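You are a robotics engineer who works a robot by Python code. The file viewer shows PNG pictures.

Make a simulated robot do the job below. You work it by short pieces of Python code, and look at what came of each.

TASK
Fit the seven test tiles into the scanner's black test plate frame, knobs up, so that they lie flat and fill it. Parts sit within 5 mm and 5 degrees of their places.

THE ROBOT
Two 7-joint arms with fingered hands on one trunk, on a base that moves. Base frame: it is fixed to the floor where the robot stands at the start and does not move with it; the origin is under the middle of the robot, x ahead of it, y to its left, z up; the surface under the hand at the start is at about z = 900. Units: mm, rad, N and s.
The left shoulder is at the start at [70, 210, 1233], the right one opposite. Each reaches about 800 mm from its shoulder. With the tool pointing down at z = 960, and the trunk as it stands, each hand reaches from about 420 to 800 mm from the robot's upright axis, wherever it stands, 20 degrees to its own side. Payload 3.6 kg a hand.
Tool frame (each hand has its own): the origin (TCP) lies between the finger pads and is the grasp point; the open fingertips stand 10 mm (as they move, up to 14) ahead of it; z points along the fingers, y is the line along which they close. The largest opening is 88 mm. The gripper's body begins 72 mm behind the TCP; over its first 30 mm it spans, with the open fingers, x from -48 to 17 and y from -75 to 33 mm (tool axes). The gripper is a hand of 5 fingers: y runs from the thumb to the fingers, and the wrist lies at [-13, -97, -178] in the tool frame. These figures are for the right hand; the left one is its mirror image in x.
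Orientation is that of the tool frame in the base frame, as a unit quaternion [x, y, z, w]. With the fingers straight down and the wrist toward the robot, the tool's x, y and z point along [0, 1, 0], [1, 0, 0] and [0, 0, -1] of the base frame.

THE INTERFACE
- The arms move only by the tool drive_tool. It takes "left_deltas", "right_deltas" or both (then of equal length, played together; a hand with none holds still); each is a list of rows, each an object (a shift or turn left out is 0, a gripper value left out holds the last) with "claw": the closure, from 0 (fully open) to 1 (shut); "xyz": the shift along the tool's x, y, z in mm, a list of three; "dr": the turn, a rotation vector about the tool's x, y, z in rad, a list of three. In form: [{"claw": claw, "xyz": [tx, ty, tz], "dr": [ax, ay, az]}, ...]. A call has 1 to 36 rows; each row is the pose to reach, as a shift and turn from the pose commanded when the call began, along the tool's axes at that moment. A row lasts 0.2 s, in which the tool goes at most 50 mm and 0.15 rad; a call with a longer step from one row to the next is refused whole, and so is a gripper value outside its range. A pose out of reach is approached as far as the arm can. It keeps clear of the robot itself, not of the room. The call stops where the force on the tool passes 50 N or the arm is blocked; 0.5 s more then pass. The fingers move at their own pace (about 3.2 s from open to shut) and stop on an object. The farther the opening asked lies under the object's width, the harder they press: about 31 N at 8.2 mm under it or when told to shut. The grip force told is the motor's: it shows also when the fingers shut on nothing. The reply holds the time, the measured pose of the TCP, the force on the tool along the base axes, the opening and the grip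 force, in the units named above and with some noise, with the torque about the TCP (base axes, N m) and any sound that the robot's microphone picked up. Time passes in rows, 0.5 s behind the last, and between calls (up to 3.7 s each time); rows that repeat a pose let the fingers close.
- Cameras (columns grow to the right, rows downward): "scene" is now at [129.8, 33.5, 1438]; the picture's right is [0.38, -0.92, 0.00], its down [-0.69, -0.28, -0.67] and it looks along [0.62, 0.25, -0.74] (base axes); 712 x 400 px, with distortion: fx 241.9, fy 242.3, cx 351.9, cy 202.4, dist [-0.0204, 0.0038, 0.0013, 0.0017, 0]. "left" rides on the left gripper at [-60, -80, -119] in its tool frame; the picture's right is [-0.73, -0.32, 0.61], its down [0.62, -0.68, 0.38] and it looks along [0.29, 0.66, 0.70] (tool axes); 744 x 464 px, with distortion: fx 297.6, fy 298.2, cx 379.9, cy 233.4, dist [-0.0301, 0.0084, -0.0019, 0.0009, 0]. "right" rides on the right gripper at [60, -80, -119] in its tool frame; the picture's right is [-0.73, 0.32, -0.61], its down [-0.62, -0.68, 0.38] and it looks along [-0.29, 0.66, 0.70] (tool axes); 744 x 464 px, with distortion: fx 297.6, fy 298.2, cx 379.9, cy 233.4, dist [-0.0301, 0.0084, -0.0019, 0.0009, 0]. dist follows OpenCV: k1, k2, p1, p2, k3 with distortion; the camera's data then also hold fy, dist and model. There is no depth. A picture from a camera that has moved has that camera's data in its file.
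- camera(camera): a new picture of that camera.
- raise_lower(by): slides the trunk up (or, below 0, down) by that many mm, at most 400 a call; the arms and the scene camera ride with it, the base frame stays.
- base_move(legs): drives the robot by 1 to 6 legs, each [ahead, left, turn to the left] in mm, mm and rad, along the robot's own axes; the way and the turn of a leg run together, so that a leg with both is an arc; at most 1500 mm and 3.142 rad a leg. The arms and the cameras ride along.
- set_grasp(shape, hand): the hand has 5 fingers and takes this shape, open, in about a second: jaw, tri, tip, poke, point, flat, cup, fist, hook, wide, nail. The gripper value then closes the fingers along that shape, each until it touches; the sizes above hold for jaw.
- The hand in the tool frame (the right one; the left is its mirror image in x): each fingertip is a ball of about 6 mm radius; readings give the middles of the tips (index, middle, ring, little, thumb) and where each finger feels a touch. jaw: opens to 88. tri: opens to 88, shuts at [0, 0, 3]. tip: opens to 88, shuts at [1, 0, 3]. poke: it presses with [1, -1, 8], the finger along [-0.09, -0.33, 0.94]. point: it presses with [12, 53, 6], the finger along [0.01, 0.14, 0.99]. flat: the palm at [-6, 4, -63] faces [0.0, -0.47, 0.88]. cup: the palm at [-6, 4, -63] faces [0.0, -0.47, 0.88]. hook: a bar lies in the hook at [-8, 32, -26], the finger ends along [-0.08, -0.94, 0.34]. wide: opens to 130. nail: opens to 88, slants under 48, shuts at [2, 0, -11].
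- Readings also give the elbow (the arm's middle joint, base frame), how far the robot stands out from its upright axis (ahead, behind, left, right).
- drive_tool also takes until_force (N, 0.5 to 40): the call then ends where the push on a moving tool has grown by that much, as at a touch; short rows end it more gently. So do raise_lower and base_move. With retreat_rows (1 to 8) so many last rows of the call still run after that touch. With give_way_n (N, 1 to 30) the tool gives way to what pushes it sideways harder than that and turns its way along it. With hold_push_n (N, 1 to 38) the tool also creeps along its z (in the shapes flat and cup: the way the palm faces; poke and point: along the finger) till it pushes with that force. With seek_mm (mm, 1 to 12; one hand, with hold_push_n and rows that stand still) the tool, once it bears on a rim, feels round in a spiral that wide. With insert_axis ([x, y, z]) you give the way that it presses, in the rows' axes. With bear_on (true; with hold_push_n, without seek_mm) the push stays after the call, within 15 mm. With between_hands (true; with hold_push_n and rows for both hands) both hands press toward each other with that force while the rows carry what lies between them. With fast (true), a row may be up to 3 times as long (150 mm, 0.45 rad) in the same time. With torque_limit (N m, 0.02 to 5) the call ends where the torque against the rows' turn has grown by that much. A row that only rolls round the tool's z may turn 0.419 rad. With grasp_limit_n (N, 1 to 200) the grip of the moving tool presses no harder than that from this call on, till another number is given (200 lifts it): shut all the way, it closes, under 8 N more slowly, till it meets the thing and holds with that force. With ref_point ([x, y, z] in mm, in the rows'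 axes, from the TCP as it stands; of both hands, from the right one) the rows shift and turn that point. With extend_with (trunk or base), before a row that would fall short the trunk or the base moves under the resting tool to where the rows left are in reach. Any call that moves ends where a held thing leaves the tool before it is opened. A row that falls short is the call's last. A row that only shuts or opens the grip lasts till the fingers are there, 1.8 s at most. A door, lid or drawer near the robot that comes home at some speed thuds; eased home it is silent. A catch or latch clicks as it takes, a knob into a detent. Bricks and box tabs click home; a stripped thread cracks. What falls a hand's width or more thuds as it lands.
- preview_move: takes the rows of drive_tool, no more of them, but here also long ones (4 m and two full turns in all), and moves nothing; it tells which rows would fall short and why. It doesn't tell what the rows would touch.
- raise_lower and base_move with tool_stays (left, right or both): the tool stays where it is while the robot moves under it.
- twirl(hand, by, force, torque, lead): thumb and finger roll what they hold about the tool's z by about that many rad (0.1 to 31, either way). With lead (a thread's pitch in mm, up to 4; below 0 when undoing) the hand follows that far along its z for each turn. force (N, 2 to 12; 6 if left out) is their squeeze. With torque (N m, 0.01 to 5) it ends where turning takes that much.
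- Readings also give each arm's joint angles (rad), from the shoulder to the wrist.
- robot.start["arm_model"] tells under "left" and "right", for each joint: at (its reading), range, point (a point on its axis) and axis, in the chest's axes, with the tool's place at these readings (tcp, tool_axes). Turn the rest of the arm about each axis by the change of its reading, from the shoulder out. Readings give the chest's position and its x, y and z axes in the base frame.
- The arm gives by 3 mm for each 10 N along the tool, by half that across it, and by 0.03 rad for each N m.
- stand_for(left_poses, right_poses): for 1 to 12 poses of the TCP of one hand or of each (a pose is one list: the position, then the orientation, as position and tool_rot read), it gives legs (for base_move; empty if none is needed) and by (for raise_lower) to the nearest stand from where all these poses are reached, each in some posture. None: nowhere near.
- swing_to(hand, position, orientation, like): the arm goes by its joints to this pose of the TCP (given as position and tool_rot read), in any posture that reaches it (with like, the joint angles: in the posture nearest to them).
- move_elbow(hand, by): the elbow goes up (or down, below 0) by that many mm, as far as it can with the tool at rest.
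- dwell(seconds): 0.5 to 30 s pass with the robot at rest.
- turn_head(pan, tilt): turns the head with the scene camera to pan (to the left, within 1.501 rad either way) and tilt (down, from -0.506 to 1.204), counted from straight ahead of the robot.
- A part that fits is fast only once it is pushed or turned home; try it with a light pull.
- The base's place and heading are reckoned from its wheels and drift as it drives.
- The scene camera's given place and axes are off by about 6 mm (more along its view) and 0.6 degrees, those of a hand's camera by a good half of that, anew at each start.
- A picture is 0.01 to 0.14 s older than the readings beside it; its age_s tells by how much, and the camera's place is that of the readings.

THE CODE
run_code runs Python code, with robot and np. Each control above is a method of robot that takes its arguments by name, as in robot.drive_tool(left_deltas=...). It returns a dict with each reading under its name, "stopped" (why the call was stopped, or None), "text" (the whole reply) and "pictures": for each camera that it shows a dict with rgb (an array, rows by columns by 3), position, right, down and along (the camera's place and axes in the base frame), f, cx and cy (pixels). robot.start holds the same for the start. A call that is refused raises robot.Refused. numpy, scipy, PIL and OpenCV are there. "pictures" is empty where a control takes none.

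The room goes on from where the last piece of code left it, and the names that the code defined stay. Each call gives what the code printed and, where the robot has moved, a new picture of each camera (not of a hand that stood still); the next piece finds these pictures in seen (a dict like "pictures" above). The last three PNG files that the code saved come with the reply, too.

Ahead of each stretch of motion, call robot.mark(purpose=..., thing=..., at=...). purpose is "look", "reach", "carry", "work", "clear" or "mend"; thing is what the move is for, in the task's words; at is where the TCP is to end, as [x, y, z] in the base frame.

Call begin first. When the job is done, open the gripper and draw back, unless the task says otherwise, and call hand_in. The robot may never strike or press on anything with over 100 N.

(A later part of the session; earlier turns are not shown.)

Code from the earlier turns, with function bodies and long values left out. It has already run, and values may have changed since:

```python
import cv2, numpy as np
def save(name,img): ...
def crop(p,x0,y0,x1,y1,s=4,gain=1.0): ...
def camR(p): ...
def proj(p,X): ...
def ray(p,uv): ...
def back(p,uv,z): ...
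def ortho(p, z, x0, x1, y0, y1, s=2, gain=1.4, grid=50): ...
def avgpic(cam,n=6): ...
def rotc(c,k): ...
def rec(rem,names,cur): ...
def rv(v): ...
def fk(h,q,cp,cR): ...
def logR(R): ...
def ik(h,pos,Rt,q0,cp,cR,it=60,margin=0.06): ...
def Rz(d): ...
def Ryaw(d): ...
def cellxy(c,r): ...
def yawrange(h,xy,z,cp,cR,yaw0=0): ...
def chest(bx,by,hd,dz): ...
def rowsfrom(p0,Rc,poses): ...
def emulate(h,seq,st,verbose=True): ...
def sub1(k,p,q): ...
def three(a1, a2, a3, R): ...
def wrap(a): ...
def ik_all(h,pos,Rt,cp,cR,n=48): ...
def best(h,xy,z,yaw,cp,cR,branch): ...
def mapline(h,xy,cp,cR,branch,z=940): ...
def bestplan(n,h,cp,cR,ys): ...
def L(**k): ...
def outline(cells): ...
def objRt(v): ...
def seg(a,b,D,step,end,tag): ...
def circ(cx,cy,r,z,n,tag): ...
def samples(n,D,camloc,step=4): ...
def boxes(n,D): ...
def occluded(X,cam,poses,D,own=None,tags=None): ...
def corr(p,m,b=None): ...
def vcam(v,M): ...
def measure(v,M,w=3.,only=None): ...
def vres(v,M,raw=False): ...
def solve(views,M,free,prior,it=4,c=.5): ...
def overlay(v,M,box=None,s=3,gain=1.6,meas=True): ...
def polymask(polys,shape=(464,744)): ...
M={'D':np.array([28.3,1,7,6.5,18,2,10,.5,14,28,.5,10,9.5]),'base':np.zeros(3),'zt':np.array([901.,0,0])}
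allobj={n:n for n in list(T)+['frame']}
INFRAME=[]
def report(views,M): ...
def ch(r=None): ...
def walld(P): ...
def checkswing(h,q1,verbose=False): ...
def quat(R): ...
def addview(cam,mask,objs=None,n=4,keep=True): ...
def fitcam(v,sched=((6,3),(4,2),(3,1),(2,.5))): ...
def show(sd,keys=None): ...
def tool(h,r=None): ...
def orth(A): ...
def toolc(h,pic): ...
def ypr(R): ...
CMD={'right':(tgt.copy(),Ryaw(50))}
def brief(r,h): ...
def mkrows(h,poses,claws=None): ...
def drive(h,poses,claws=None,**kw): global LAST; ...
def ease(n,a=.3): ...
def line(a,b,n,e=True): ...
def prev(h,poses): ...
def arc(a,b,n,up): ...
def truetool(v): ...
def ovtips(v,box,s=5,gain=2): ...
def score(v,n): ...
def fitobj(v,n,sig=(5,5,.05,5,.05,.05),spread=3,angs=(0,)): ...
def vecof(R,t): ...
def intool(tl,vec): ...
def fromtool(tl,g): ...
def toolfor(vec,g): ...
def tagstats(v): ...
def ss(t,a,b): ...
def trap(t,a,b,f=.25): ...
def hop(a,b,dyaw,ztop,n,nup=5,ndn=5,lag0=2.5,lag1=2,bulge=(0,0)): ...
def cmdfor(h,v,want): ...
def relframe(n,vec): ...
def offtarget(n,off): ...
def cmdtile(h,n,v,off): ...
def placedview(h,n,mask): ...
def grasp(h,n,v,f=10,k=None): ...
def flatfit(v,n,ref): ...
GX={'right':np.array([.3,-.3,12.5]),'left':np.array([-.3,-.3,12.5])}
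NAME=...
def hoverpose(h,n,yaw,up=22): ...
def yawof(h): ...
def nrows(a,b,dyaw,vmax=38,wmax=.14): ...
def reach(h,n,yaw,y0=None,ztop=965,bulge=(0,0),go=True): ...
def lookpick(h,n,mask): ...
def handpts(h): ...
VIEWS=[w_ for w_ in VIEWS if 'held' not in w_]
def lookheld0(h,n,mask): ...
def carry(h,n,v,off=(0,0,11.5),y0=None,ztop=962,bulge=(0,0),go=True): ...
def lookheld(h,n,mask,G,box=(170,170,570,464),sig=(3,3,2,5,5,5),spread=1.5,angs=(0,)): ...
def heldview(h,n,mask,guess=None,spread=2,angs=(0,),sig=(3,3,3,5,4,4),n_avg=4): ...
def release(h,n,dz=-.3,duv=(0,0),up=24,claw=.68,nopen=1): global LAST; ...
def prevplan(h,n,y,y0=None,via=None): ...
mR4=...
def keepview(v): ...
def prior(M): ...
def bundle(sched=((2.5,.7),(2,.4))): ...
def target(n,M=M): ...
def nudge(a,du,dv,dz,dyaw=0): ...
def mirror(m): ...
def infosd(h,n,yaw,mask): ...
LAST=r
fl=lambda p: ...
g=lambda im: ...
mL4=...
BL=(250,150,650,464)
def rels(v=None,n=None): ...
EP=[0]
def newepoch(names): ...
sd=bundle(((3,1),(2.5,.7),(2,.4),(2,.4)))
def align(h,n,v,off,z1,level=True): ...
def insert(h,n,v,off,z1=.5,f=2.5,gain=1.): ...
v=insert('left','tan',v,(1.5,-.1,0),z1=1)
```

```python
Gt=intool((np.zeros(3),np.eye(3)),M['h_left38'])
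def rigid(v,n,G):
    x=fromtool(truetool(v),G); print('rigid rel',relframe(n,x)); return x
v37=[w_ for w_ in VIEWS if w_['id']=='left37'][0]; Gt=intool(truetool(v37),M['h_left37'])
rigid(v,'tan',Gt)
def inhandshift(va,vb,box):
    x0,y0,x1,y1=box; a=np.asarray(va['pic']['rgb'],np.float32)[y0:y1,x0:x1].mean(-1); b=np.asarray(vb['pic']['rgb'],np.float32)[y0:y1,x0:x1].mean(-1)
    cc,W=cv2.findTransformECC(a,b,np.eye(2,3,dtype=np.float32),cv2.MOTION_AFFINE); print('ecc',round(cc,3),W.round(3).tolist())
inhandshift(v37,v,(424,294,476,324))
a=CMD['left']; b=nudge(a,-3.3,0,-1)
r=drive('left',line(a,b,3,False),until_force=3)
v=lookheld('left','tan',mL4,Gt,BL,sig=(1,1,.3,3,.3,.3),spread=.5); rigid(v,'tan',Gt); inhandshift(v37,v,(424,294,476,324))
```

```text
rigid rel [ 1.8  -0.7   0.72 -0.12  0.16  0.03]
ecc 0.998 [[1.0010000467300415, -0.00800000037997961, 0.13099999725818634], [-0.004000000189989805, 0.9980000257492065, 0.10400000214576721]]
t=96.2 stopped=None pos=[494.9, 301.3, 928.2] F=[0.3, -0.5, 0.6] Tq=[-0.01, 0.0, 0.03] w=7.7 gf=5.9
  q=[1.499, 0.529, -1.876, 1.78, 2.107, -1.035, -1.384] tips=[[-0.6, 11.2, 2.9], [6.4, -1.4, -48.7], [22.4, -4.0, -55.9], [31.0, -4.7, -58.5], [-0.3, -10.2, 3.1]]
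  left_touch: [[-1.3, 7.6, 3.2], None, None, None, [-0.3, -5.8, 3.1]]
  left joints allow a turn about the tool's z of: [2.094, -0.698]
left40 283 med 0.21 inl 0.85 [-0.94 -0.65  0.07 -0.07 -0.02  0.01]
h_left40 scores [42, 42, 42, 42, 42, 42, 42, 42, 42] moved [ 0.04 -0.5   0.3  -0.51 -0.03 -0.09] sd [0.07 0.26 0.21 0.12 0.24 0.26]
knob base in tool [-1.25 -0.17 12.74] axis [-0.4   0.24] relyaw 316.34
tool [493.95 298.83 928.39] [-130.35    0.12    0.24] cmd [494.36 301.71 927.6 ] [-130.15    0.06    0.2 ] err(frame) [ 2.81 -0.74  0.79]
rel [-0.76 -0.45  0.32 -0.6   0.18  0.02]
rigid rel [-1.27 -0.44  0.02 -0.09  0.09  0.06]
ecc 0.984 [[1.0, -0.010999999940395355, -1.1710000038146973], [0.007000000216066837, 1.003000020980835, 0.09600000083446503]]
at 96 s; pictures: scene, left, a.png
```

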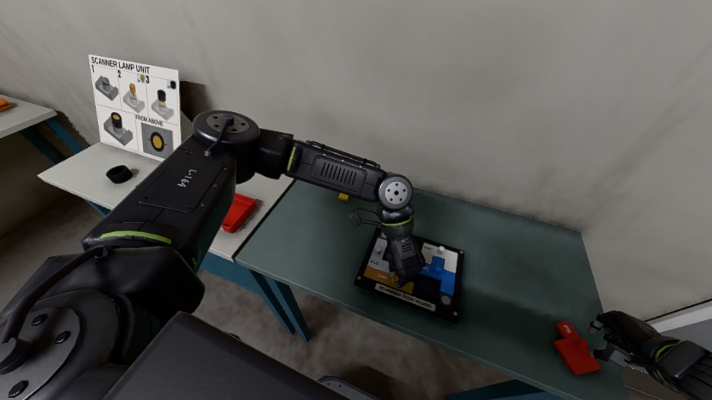

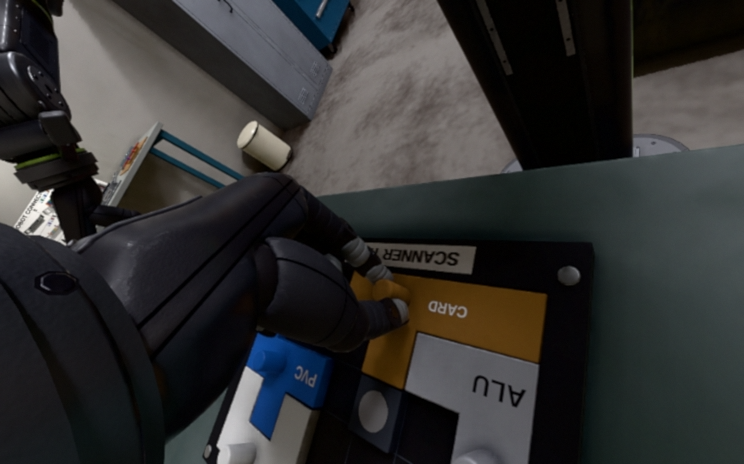

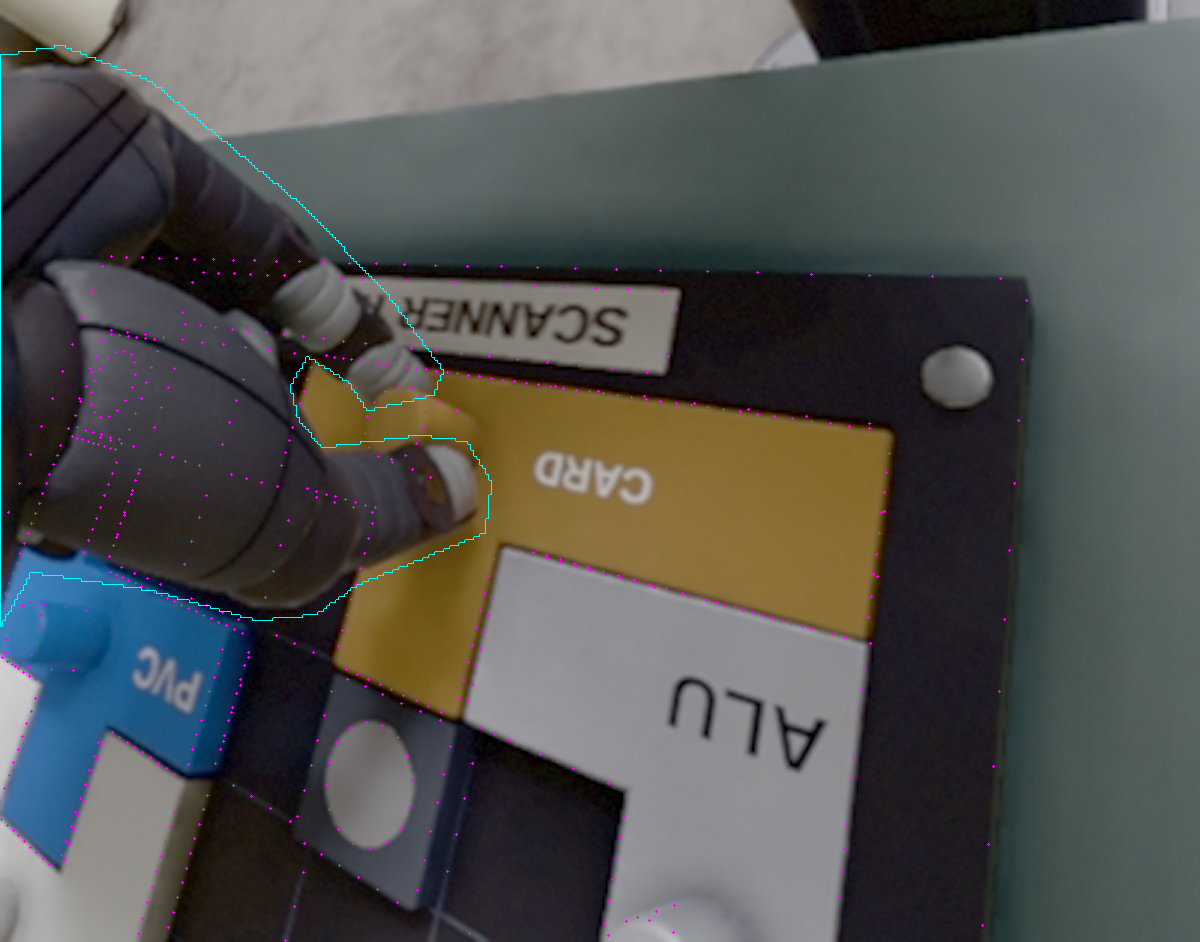

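```python
M['tan_in']=M[v['held']].copy()
r=release('left','tan',dz=-.3)
mL5=polymask([[(0,210),(270,165),(300,177),(350,210),(378,245),(392,266),(384,280),(362,272),(352,262),(357,285),(356,296),(364,314),(400,314),(413,317),(421,330),(418,348),(368,368),(345,376),(325,369),(260,340),(190,464),(0,464)]])
newepoch(['alu'])
v,sd=placedview('left','tan',mL5)
save('a.png',overlay(v,M,(220,230,630,464),4,1.9))
for y in [15,25,35]: prevplan('left','green',y)
```

```text
t=99.1 stopped=None pos=[494.2, 301.0, 951.6] F=[0.0, 0.7, 0.7] Tq=[-0.03, 0.01, 0.03] w=27.0 gf=0.1
  q=[1.532, 0.546, -1.845, 1.808, 2.126, -1.07, -1.356] tips=[[0.0, 20.2, 4.9], [7.3, -3.4, -40.0], [21.7, -5.4, -46.9], [30.5, -6.9, -51.5], [0.1, -20.7, 3.0]]
  left joints allow a turn about the tool's z of: [2.094, -0.698]
tan_in scores [55, 55, 55, 55, 55, 55, 55, 55, 55] moved [ 0.15 -0.13  0.01  0.21 -0.   -0.  ] sd [0.06 0.14 0.05 0.09 0.05 0.05]
left41 393 med 0.16 inl 0.86 [ 0.26 -0.33  0.62  0.02 -0.01 -0.01]
white [-0.69  0.72 -0.    0.02  0.   -0.01]
blue [-0.39  1.66  0.01 -0.16  0.01 -0.  ]
tan [-0.62 -0.15 -0.   -0.46  0.   -0.01]
alu [-0.75 -0.1  -0.01 -0.24  0.   -0.  ]
green 15 -145: every row is in reach
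green 25 -135: every row is in reach
green 35 -125: every row is in reach
at 99 s; pictures: scene, left, a.png
```

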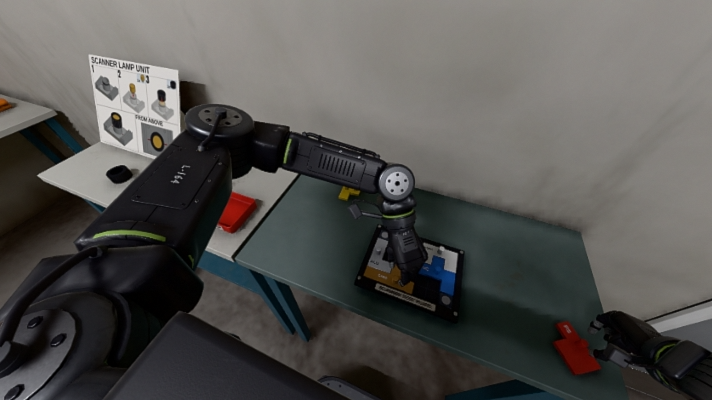

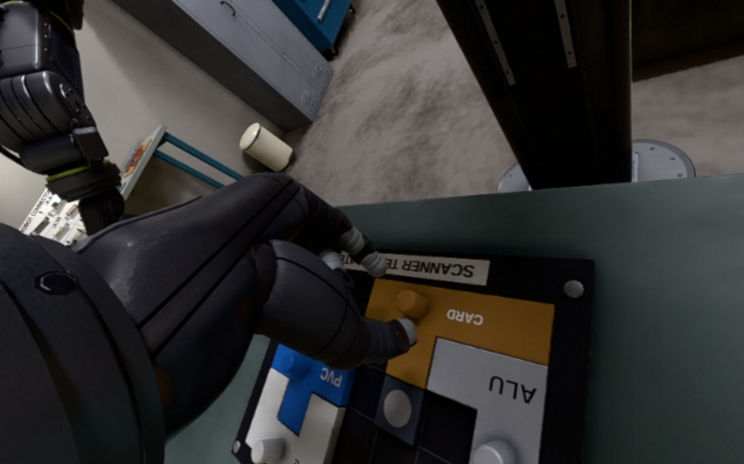

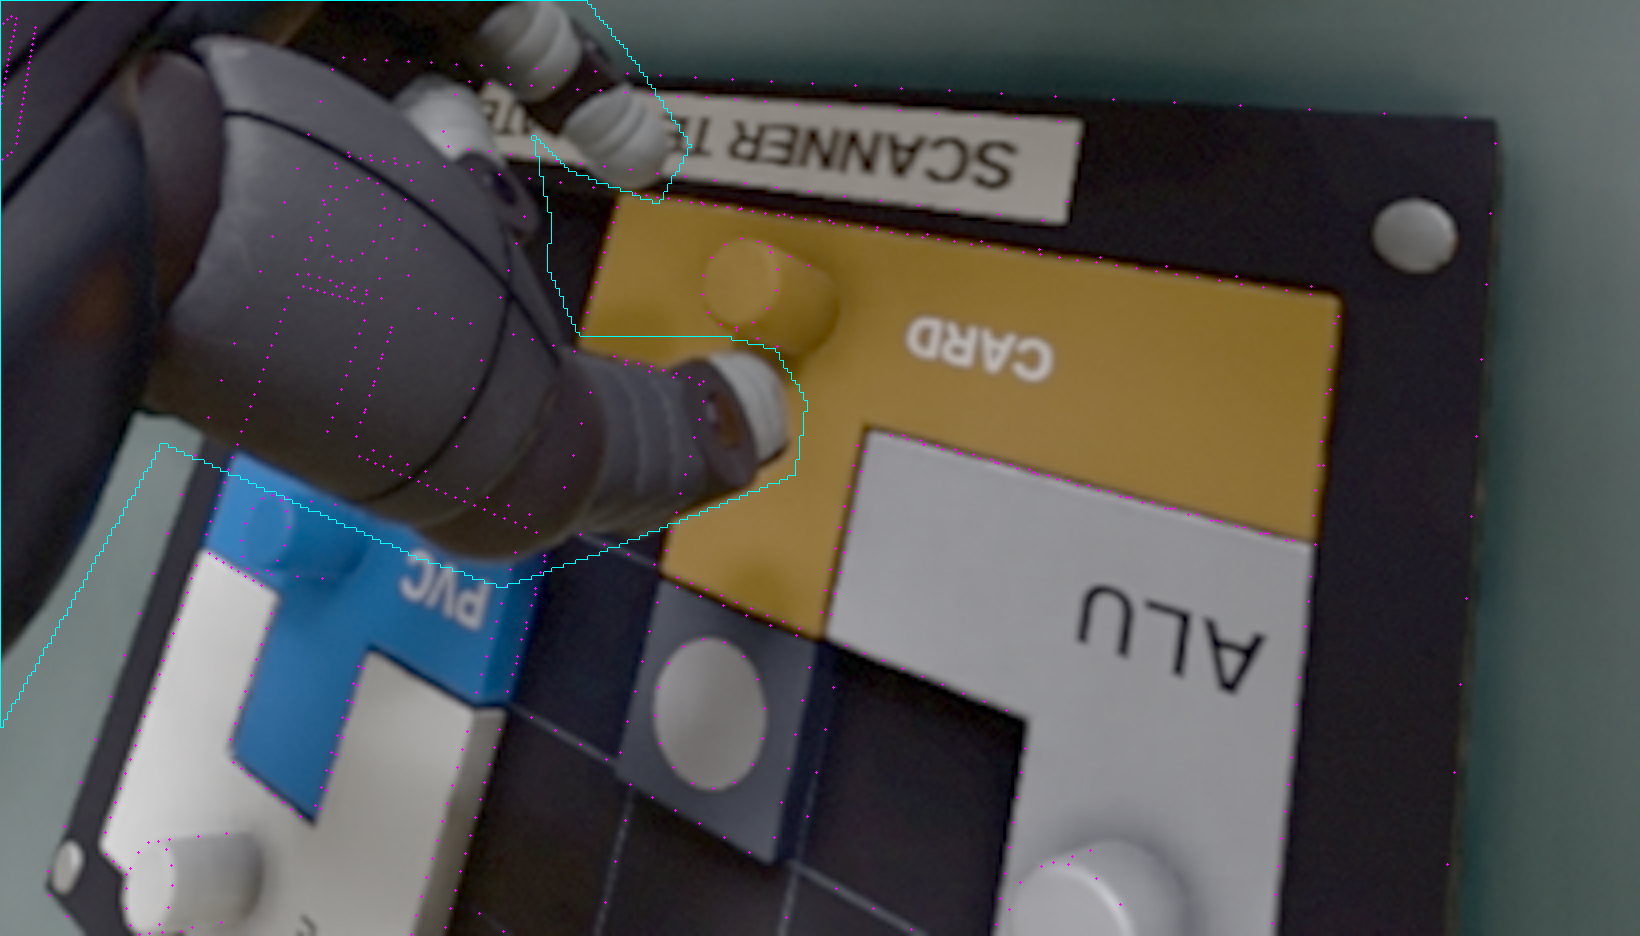

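```python
def reach(h,n,yaw,y0=None,ztop=965,bulge=(0,0),go=True):
    a=CMD[h]; b=hoverpose(h,n,yaw); dy=yaw-(yawof(h) if y0 is None else y0); k=max(8,nrows(a,b,dy)+1)
    path=hop(a,b,dy,ztop,k,3,5,0,1,bulge)
    pr=prev(h,path); wd=min(walld(handpts(h)@R.T+p).min() for p,R in path); print('wall',wd)
    assert 'every row is in reach' in pr and wd>8
    robot.mark(purpose='reach',thing=NAME[n],at=(b[0]-[0,0,22]).round(1).tolist())
    return drive(h,path,.68)
r=reach('left','green',28,ztop=962)
v=lookpick('left','green',mL5); save('a.png',ovtips(v,(250,170,590,440),3,1.6))
```

```text
every row is in reach
wall 28.469018229814534
t=105.2 stopped=None pos=[727.7, 381.0, 944.3] F=[0.5, 0.1, -0.4] Tq=[0.04, 0.01, 0.02] w=27.0 gf=0.0
  q=[1.642, 0.321, -2.018, 1.452, 0.997, -1.19, 1.754] tips=[[0.0, 20.2, 4.9], [7.3, -3.4, -40.0], [21.7, -5.4, -46.9], [30.5, -6.9, -51.5], [0.1, -20.7, 3.0]]
  left joints allow a turn about the tool's z of: [1.047, -0.873]
left42 146 med 0.11 inl 0.97 [-0.09 -0.48  0.21 -0.11 -0.16  0.07]
score 55.76755529961748
knob base in tool [-0.57 -0.89 34.35] [28.02  0.15  0.27]
at 105 s; pictures: scene, left, a.png
```

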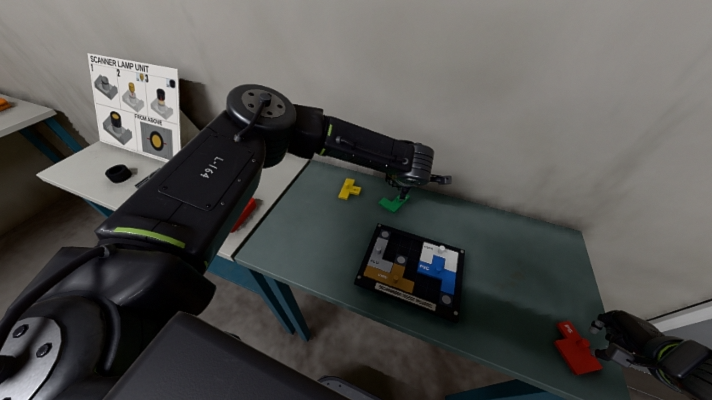

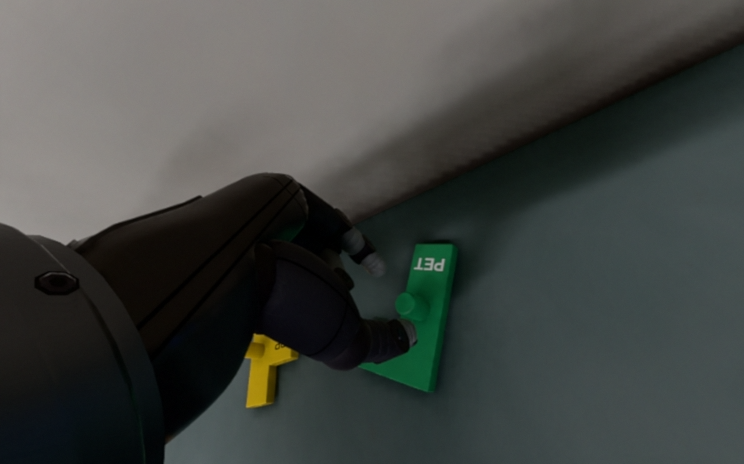

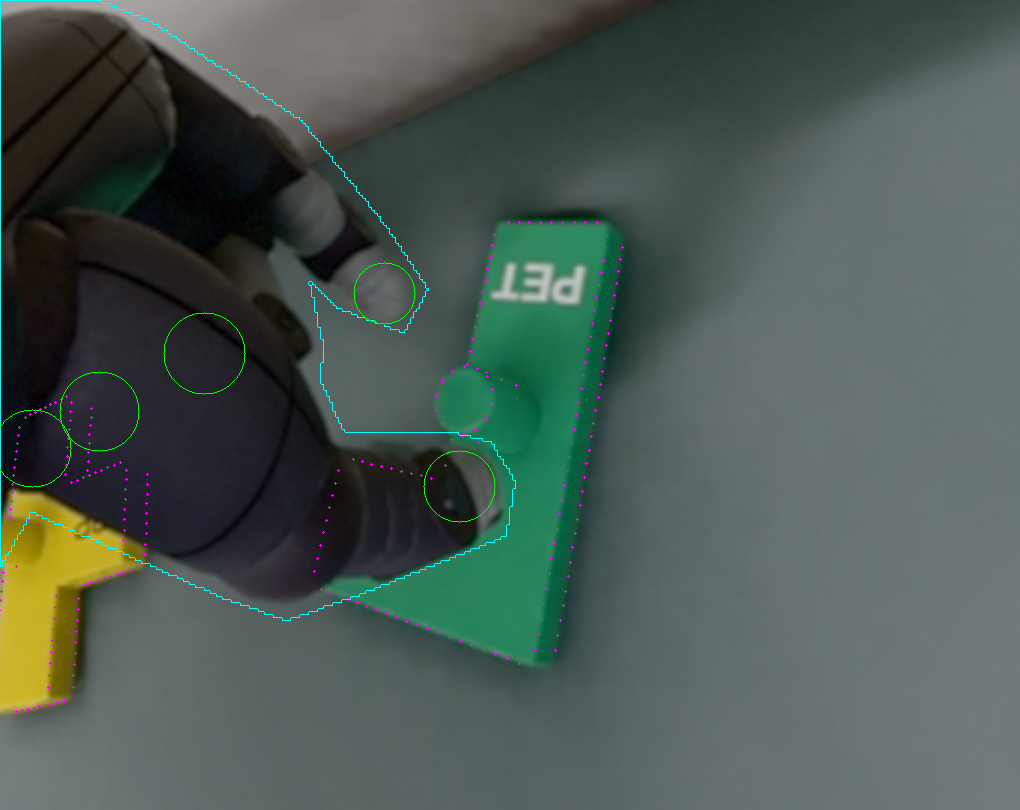

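```python
GX['left']=np.array([-1.,-.5,12.5])
r=grasp('left','green',v,f=6.3)
vg=lookheld0('left','green',mL4); save('a.png',ovtips(vg,(250,170,590,440),3,1.6))
```

```text
shift [ -0.65   0.25 -21.61]
t=106.6 stopped=None pos=[725.7, 380.6, 922.8] F=[-0.7, -0.1, 0.2] Tq=[0.01, -0.01, -0.04] w=25.2 gf=0.1
  q=[1.6, 0.314, -2.026, 1.435, 0.96, -1.171, 1.775] tips=[[-0.7, 19.2, 3.1], [7.3, -3.4, -40.0], [21.7, -5.4, -46.9], [30.4, -7.5, -52.5], [0.3, -18.8, 1.8]]
  left joints allow a turn about the tool's z of: [0.873, -1.047]
t=108.8 stopped=None pos=[725.7, 380.6, 922.7] F=[0.6, 1.0, -1.3] Tq=[-0.02, 0.0, -0.01] w=9.0 gf=6.2
  q=[1.6, 0.314, -2.026, 1.435, 0.96, -1.171, 1.775] tips=[[0.4, 11.1, 2.8], [6.9, -2.0, -48.8], [21.2, -6.5, -54.4], [30.6, -5.7, -59.7], [-0.7, -10.6, 2.3]]
  left_mean force: [-0.02, -0.12, 0.23]
  left_touch: [[-1.4, 7.5, 2.6], None, None, None, [-1.2, -5.2, 1.7]]
  right_mean force: [0.09, -0.01, -0.01]
  left joints allow a turn about the tool's z of: [0.873, -1.047]
left43 35 med 0.10 inl 1.00 [ 0.    0.08 -0.08 -0.   -0.   -0.  ]
h_left43 scores [50, 50, 50, 50, 50, 50, 50, 50, 50] moved [ 0.37 -0.09  0.01  0.84 -0.07 -0.05] sd [0.08 0.17 0.22 0.22 0.62 0.42]
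knob base in tool [-2.07  0.29 13.42] axis [ 0.31 -0.21] relyaw -40.34
tool [726.19 380.4  922.81] [27.98  0.1   0.24] cmd [726.48 379.47 922.52] [28.  0.  0.] err(frame) [-0.96 -0.17  0.29]
was [727.   378.81 901.38 -13.2   -0.    -0.04]
at 109 s; pictures: scene, left, a.png
```

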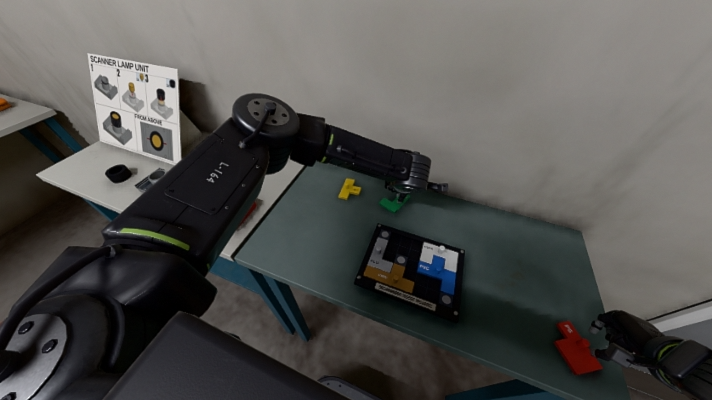

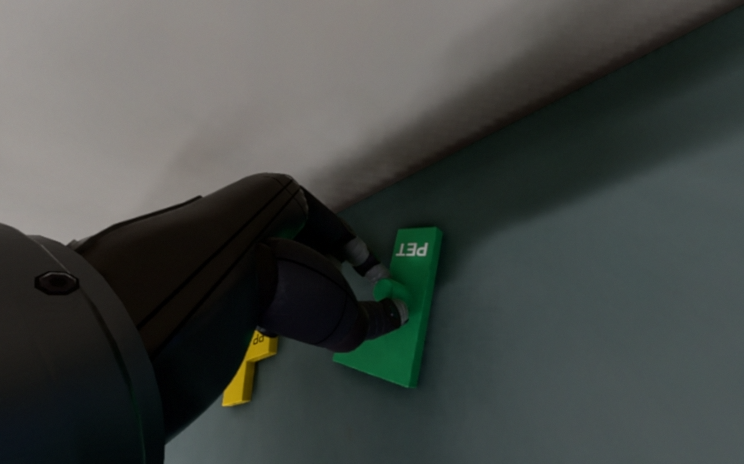

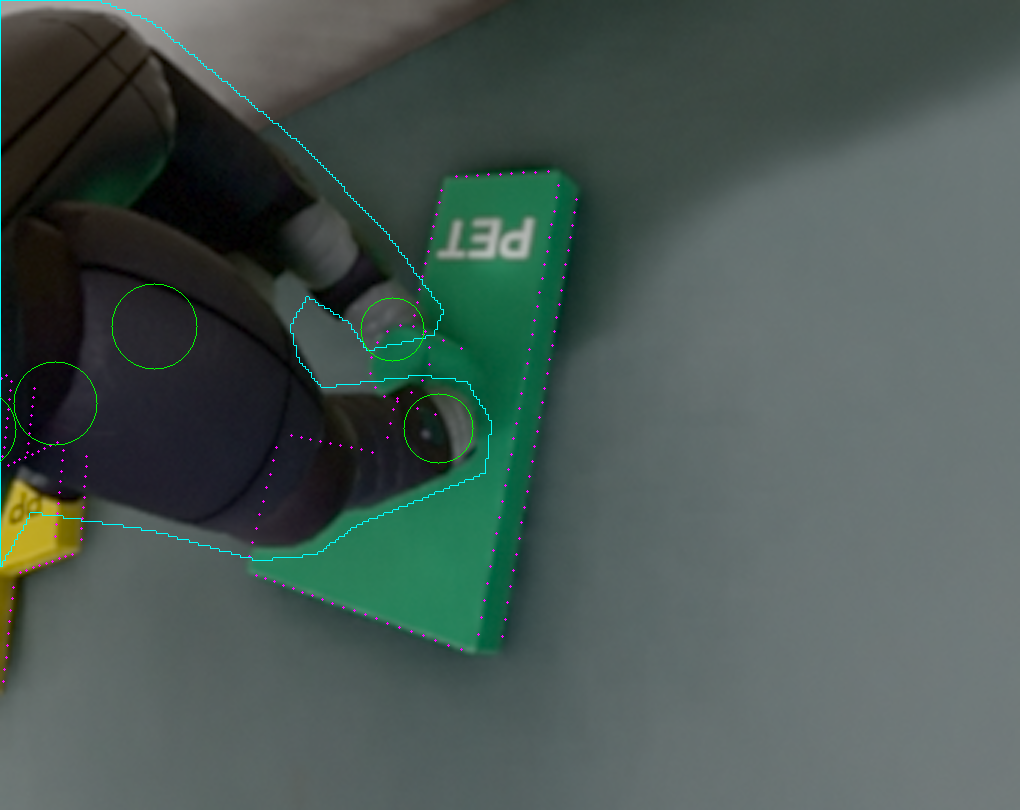

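```python
r=carry('left','green',vg,(-1.5,.2,15),ztop=968)
v=lookheld('left','green',mL4,vg['inhand'],BL,sig=(3,3,2,10,5,5),angs=(0,-4,4)); tagstats(v)
```

```text
turn -161.06643196962432 rows 31 [575.53 336.86 943.82]
every row is in reach
wall 29.086387520055204
t=115.4 stopped=None pos=[574.8, 338.5, 943.9] F=[-0.1, -0.6, -0.9] Tq=[-0.02, 0.0, -0.01] w=9.0 gf=6.6
  q=[1.503, 0.471, -1.808, 1.424, 2.222, -1.286, -1.653] tips=[[0.4, 11.1, 2.8], [6.5, -0.6, -48.8], [21.5, -3.2, -55.5], [30.9, -4.0, -59.3], [-0.7, -10.6, 2.3]]
  left_touch: [[-0.9, 7.2, 3.0], None, None, None, [-1.3, -4.9, 2.1]]
  left joints allow a turn about the tool's z of: [0.698, -1.047]
left44 346 med 0.18 inl 0.90 [-0.79 -0.    0.91  0.02 -0.    0.07]
h_left44 scores [48, 48, 48, 48, 48, 48, 48, 48, 48, 48, 48, 48, 48, 48, 48, 48, 48, 48, 48, 48, 48, 37, 36, 36, 35, 27, 26] moved [-0.43  0.46 -0.33  0.74  1.22  1.54] sd [0.09 0.24 0.31 0.25 0.73 0.48]
knob base in tool [-2.42  0.22 13.75] axis [ 2.27 -0.37] relyaw 320.4
tool [574.8  335.8  944.66] [-133.11    0.      0.07] cmd [575.53 336.86 943.82] [-133.07    0.      0.  ] err(frame) [ 0.97 -0.84  0.84]
rel [-1.08 -1.19 15.53  0.71 -1.87  1.51]
  left44 white sil:9 -0.03
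  left44 tan bot:6 0.34 crease:11 0.12 kside:6 -0.27 ktop:14 -0.32 sil:46 0.07
  left44 alu bot:1 1.84 crease:2 -0.94 kside:6 -0.20 ktop:14 -0.29 mix:8 -1.68 sil:36 -0.16
  left44 frame block:32 -0.10 disc:19 0.03 inner:20 -0.50 label:43 0.20 line:14 -0.00 outer:59 -0.19
  left44 green bot:26 0.00 crease:26 -0.05 kside:2 1.08 ktop:4 -0.16 sil:32 -0.07
at 115 s; pictures: scene, left, a.png
```

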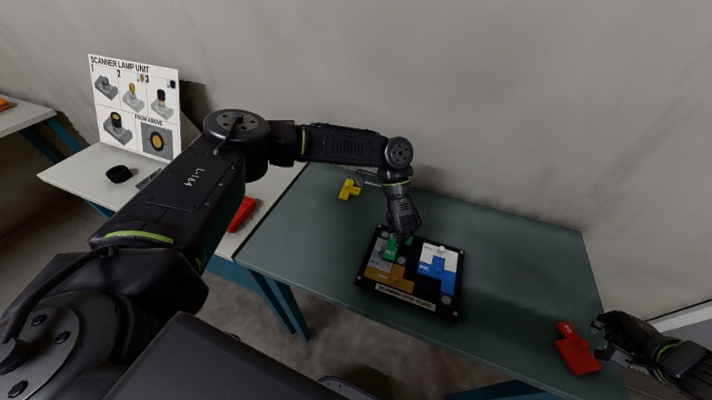

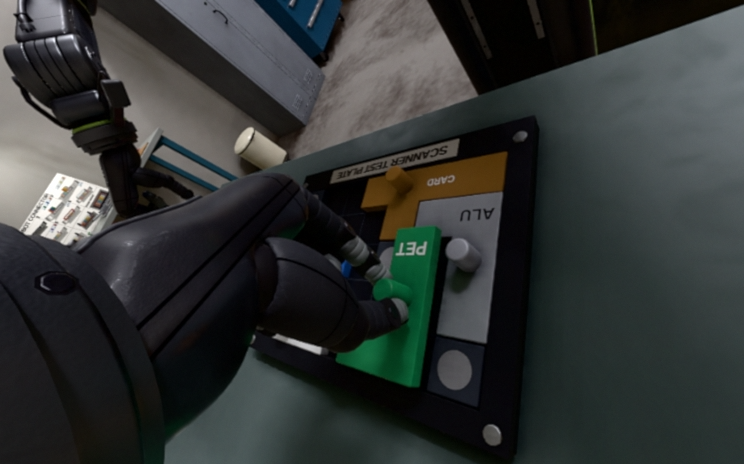

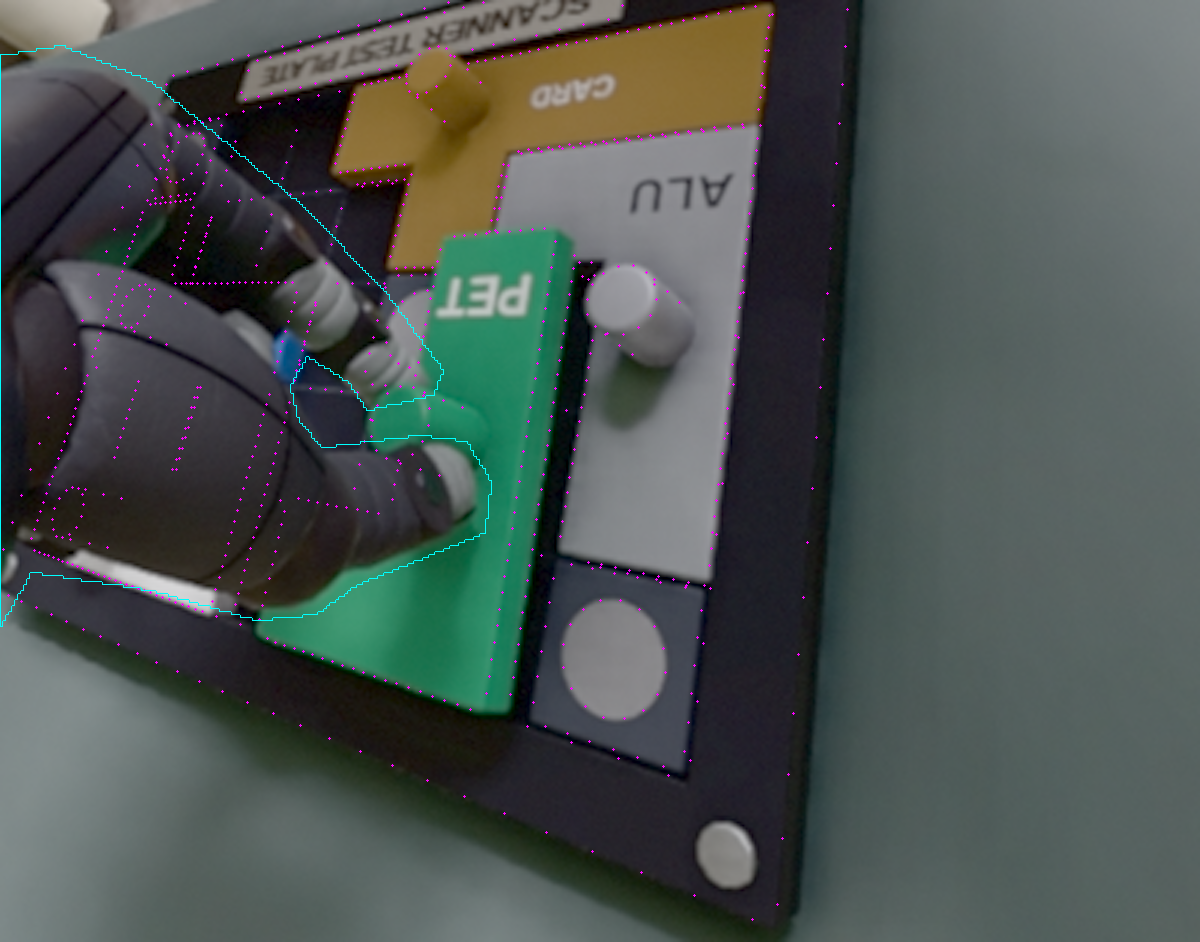

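```python
keepview(v); sd=bundle(((2,.4),(2,.4))); rels(v,'green'); vh=v
r=align('left','green',v,(0,-.2,0),9.2)
v=lookheld('left','green',mL4,v['inhand'],BL,sig=(3,3,2,10,5,5)); rigid(v,'green',vh['inhand']); inhandshift(vh,v,(396,236,430,262))
```

```text
white [-0.68  0.73 -0.    0.02  0.01 -0.01]
blue [-0.38  1.65  0.01 -0.13  0.01 -0.  ]
tan [-0.58 -0.19 -0.   -0.45  0.   -0.01]
alu [-0.84 -0.14 -0.02 -0.12  0.   -0.  ]
held green [-1.11 -1.19 15.53  0.71 -1.88  1.5 ] err(frame) [ 0.57 -0.79  0.84]
t=116.6 stopped=None pos=[575.3, 336.6, 938.0] F=[0.1, 0.7, -0.9] Tq=[0.01, 0.01, 0.0] w=9.0 gf=6.6
  q=[1.487, 0.485, -1.799, 1.447, 2.196, -1.251, -1.677] tips=[[0.4, 11.1, 2.8], [6.5, -0.6, -48.8], [21.5, -3.2, -55.5], [30.9, -4.0, -59.3], [-0.7, -10.6, 2.3]]
  left_touch: [[-0.7, 7.0, 2.4], None, None, None, [-1.1, -4.6, 1.6]]
  left joints allow a turn about the tool's z of: [1.396, -1.047]
left45 353 med 0.17 inl 0.91 [-0.76 -1.18 -0.54  0.06  0.04  0.07]
h_left45 scores [48, 48, 48, 48, 48, 48, 48, 48, 48] moved [-0.1   0.1   0.15  0.1   0.15 -0.04] sd [0.1  0.24 0.31 0.26 0.71 0.48]
knob base in tool [-2.33  0.44 13.69] axis [ 2.34 -0.25] relyaw 320.48
tool [575.76 334.69 938.72] [-133.72   -1.3    -1.92] cmd [575.85 336.34 937.58] [-133.78   -1.3    -2.02] err(frame) [ 1.63 -0.27  1.14]
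rel [0.95 0.21 9.65 0.2  0.02 0.14]
rigid rel [ 1.06  0.3   9.5   0.1  -0.03 -0.  ]
ecc 0.999 [[0.9990000128746033, 0.0010000000474974513, -0.03200000151991844], [-0.0020000000949949026, 1.003000020980835, -0.06800000369548798]]
at 117 s; pictures: scene, left, a.png
```

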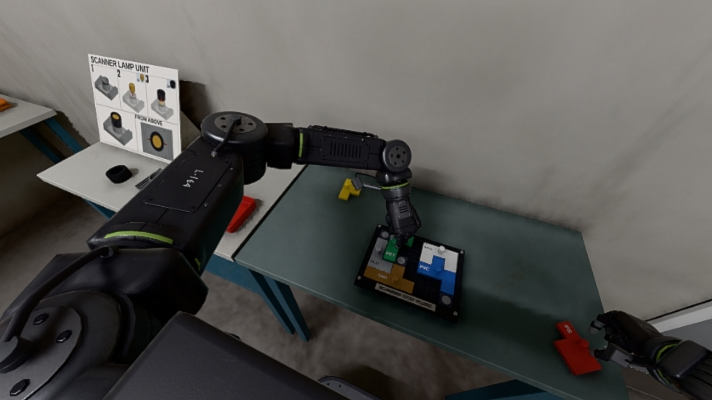

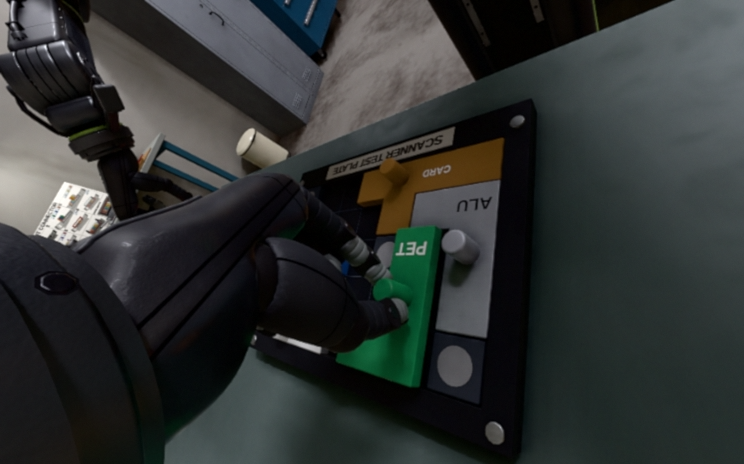

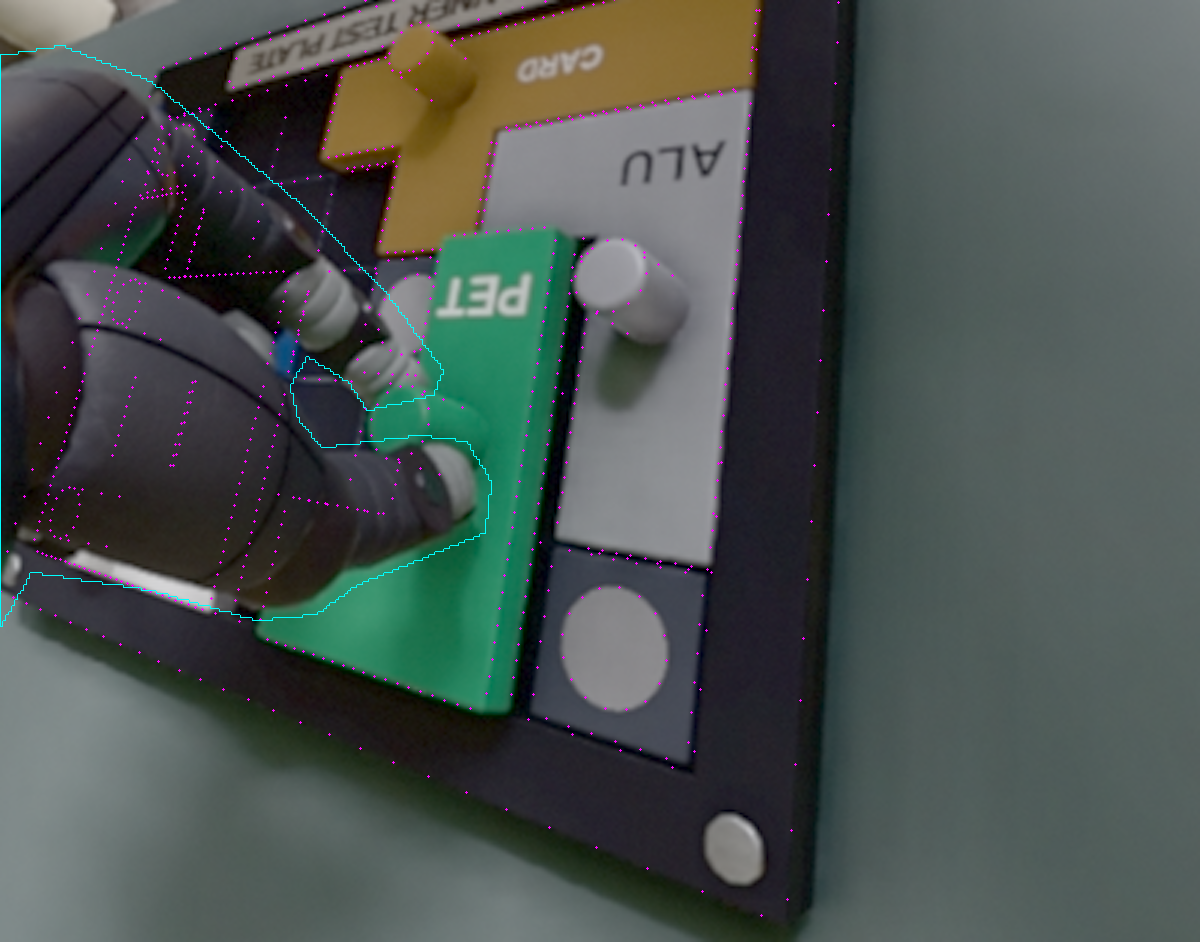

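```python
v=insert('left','green',v,(-.1,-.05,0),z1=.5); rigid(v,'green',vh['inhand']); inhandshift(vh,v,(396,236,430,262))
```

```text
t=118.2 stopped=None pos=[574.4, 336.8, 928.3] F=[-0.7, 0.0, 0.2] Tq=[-0.01, 0.01, -0.02] w=9.0 gf=6.5
  q=[1.468, 0.482, -1.801, 1.435, 2.185, -1.244, -1.688] tips=[[0.4, 11.1, 2.8], [6.5, -0.6, -48.8], [21.5, -3.2, -55.5], [30.9, -4.0, -59.3], [-0.7, -10.6, 2.3]]
  left_touch: [[-1.1, 7.6, 2.7], None, None, None, [-1.2, -5.5, 1.9]]
  left joints allow a turn about the tool's z of: [1.396, -1.047]
left46 359 med 0.18 inl 0.87 [ 0.07 -0.06  0.67 -0.03  0.05  0.05]
h_left46 scores [36, 36, 36, 36, 36, 36, 36, 36, 36] moved [-0.66  1.74  2.38  0.17  0.86 -0.17] sd [0.08 0.23 0.3  0.26 0.74 0.73]
knob base in tool [-3.85 -0.27 11.25] axis [2.81 0.48] relyaw 320.66
tool [575.53 335.45 929.35] [-133.71   -1.28   -1.87] cmd [575.47 337.35 928.43] [-133.98   -1.31   -2.02] err(frame) [ 1.9  -0.16  0.92]
rel [-1.64 -0.42  2.66  0.38  0.24  0.99]
rigid rel [ 0.27  0.13  0.13  0.1  -0.08  0.02]
ecc 0.998 [[0.9959999918937683, -0.0, 0.0020000000949949026], [0.0010000000474974513, 1.003999948501587, -0.11699999868869781]]
at 118 s; pictures: scene, left, a.png
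```

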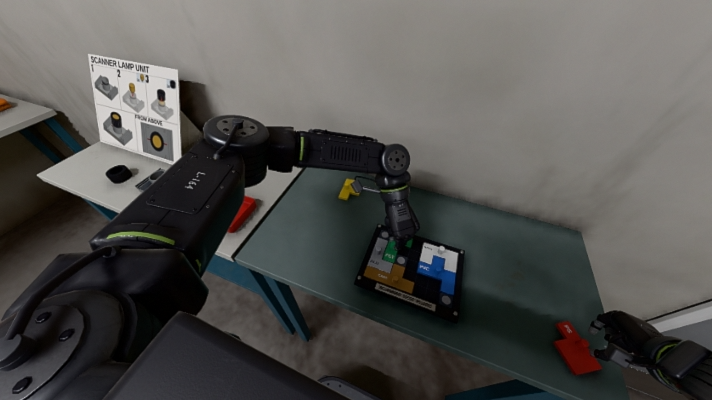

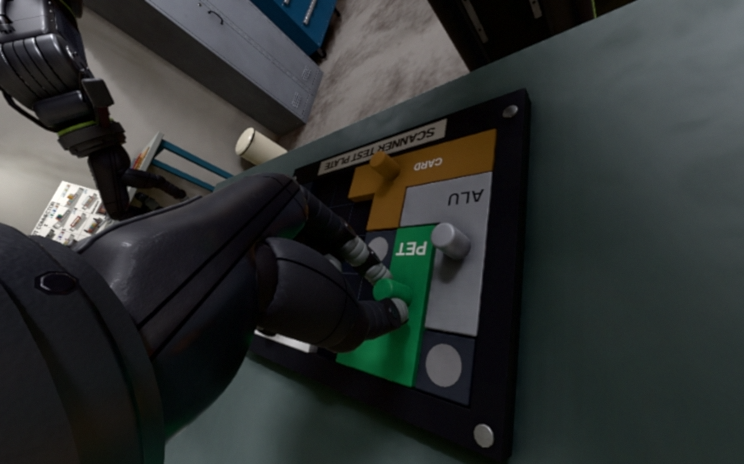

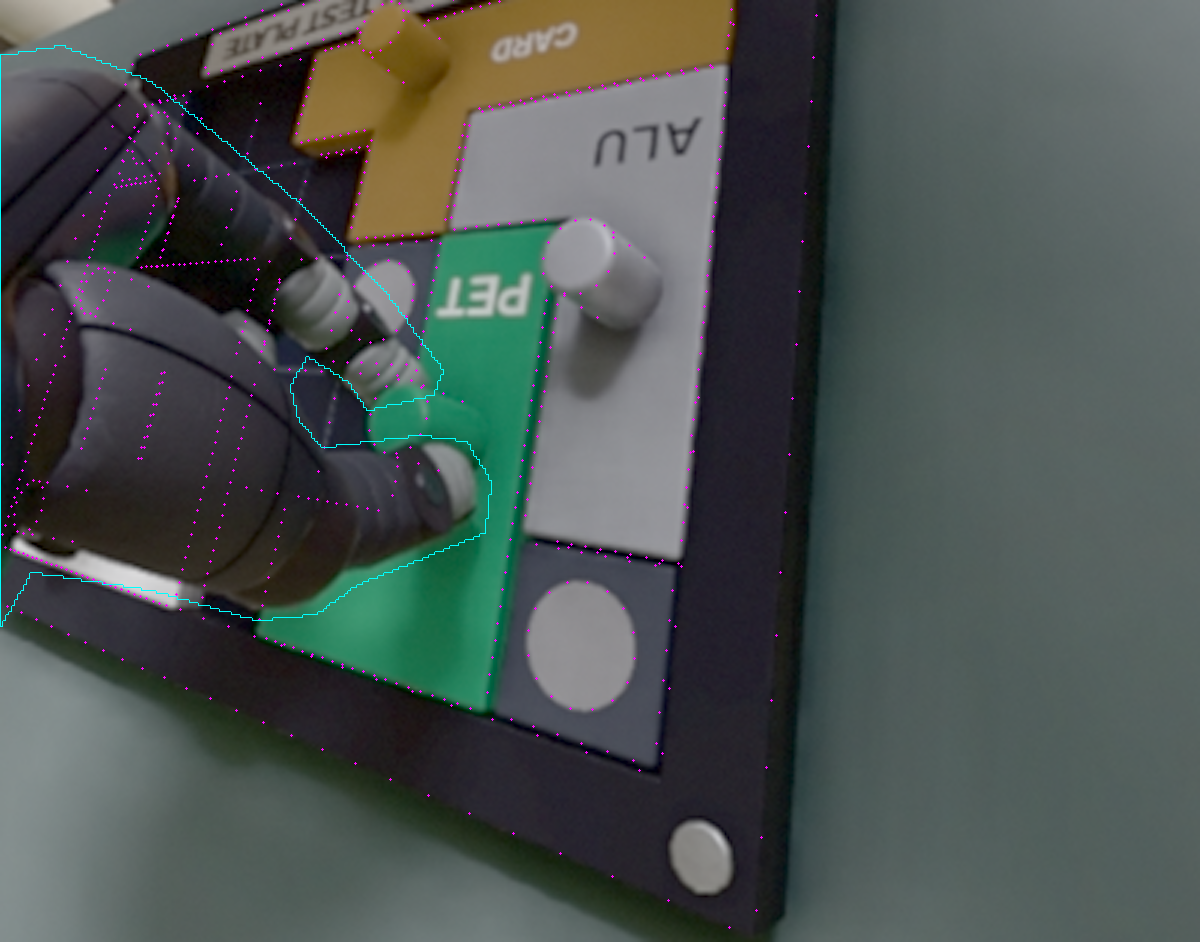

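```python
def release(h,n,dz=-.3,duv=(0,0),up=24,claw=.68,nmove=1):
    global LAST
    a=nudge(CMD[h],*duv,dz); b=(a[0]+[0,0,up],Ryaw(ypr(a[1])[0]))
    if nmove>1: drive(h,line(CMD[h],a,nmove,False)); pre=[]
    else: pre=[a]
    robot.mark(purpose='clear',thing=NAME[n],at=b[0].round(1).tolist())
    rows=mkrows(h,pre+[a]+line(a,b,5),claw)
    if pre: del rows[0]['claw']
    r=robot.drive_tool(**{h+'_deltas':rows}); LAST=r; CMD[h]=b; brief(r,h); return r
M['green_in']=offtarget('green',[-1,.6,0,0])
r=release('left','green',dz=-.1,duv=(-1.9,.7),nmove=2)
v,sd=placedview('left','green',mL5)
save('a.png',overlay(v,M,(240,140,560,464),3,1.9))
for y in [45,52,58,65,72]: prevplan('left','yellow',y)
```

```text
t=118.8 stopped=None pos=[576.3, 339.0, 927.7] F=[-1.3, -0.4, -0.3] Tq=[0.01, 0.0, 0.02] w=9.0 gf=6.0
  q=[1.466, 0.485, -1.799, 1.433, 2.185, -1.248, -1.693] tips=[[0.4, 11.1, 2.8], [6.5, -0.6, -48.8], [21.5, -3.2, -55.5], [30.9, -4.0, -59.3], [-0.7, -10.6, 2.3]]
  left_touch: [[-1.2, 6.8, 2.5], None, None, None, [-0.2, -4.8, 1.7]]
  left joints allow a turn about the tool's z of: [1.396, -1.047]
t=121.5 stopped=None pos=[577.0, 339.1, 953.1] F=[-0.5, -0.5, 0.5] Tq=[-0.01, 0.02, 0.02] w=27.6 gf=0.1
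  q=[1.557, 0.459, -1.871, 1.419, 2.281, -1.274, -1.689] tips=[[0.4, 20.0, 3.6], [7.2, -3.2, -39.9], [21.0, -6.7, -47.3], [30.8, -6.9, -52.4], [-0.5, -21.6, 3.6]]
  left joints allow a turn about the tool's z of: [0.698, -1.047]
green_in scores [39, 39, 39, 39, 39, 39, 39, 39, 39] moved [-0.1  -0.23 -0.01 -1.03 -0.   -0.  ] sd [0.07 0.13 0.05 0.27 0.05 0.05]
left47 418 med 0.17 inl 0.91 [-0.98 -0.05  0.83 -0.03  0.01  0.01]
green [-0.8   0.48 -0.01 -1.    0.   -0.01]
white [-0.7   0.78 -0.    0.01  0.01 -0.01]
blue [-0.41  1.54  0.01 -0.06  0.02 -0.  ]
tan [-0.57 -0.21 -0.   -0.44  0.   -0.01]
alu [-0.9  -0.16 -0.02 -0.04  0.01 -0.  ]
yellow 45 -140: every row is in reach
yellow 52 -133: left hand would fall short: row 9, 15 (row 9: joint 5, 6 at its end (1 is at the shoulder); short by 6.0 mm and 3.648 rad; another posture of the arm reaches the last pose; with extend_with the robot looks for a place from which the rows are in reach)
yellow 58 -127: left hand would fall short: row 8, 16 (row 8: joint 5, 6 at its end (1 is at the shoulder); short by 16.0 mm and 3.56 rad; another posture of the arm reaches the last pose; with extend_with the robot looks for a place from which the rows are in reach)
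yellow 65 -120: left hand would fall short: row 8, 9, 10, 11, 12, 13, 14, 15, 16, 17 (row 8: joint 5, 6 at its end (1 is at the shoulder); short by 16.0 mm and 3.421 rad; another posture of the arm reaches the last pose; with extend_with the robot looks for a place from which the rows are in reach)
yellow 72 -113: left hand would fall short: row 8, 9, 10, 11, 12, 13, 14, 15, 16, 17, 18 (row 8: joint 5, 6 at its end (1 is at the shoulder); short by 15.0 mm and 3.316 rad; another posture of the arm reaches the last pose; with extend_with the robot looks for a place from which the rows are in reach)
at 121 s; pictures: scene, left, a.png
```

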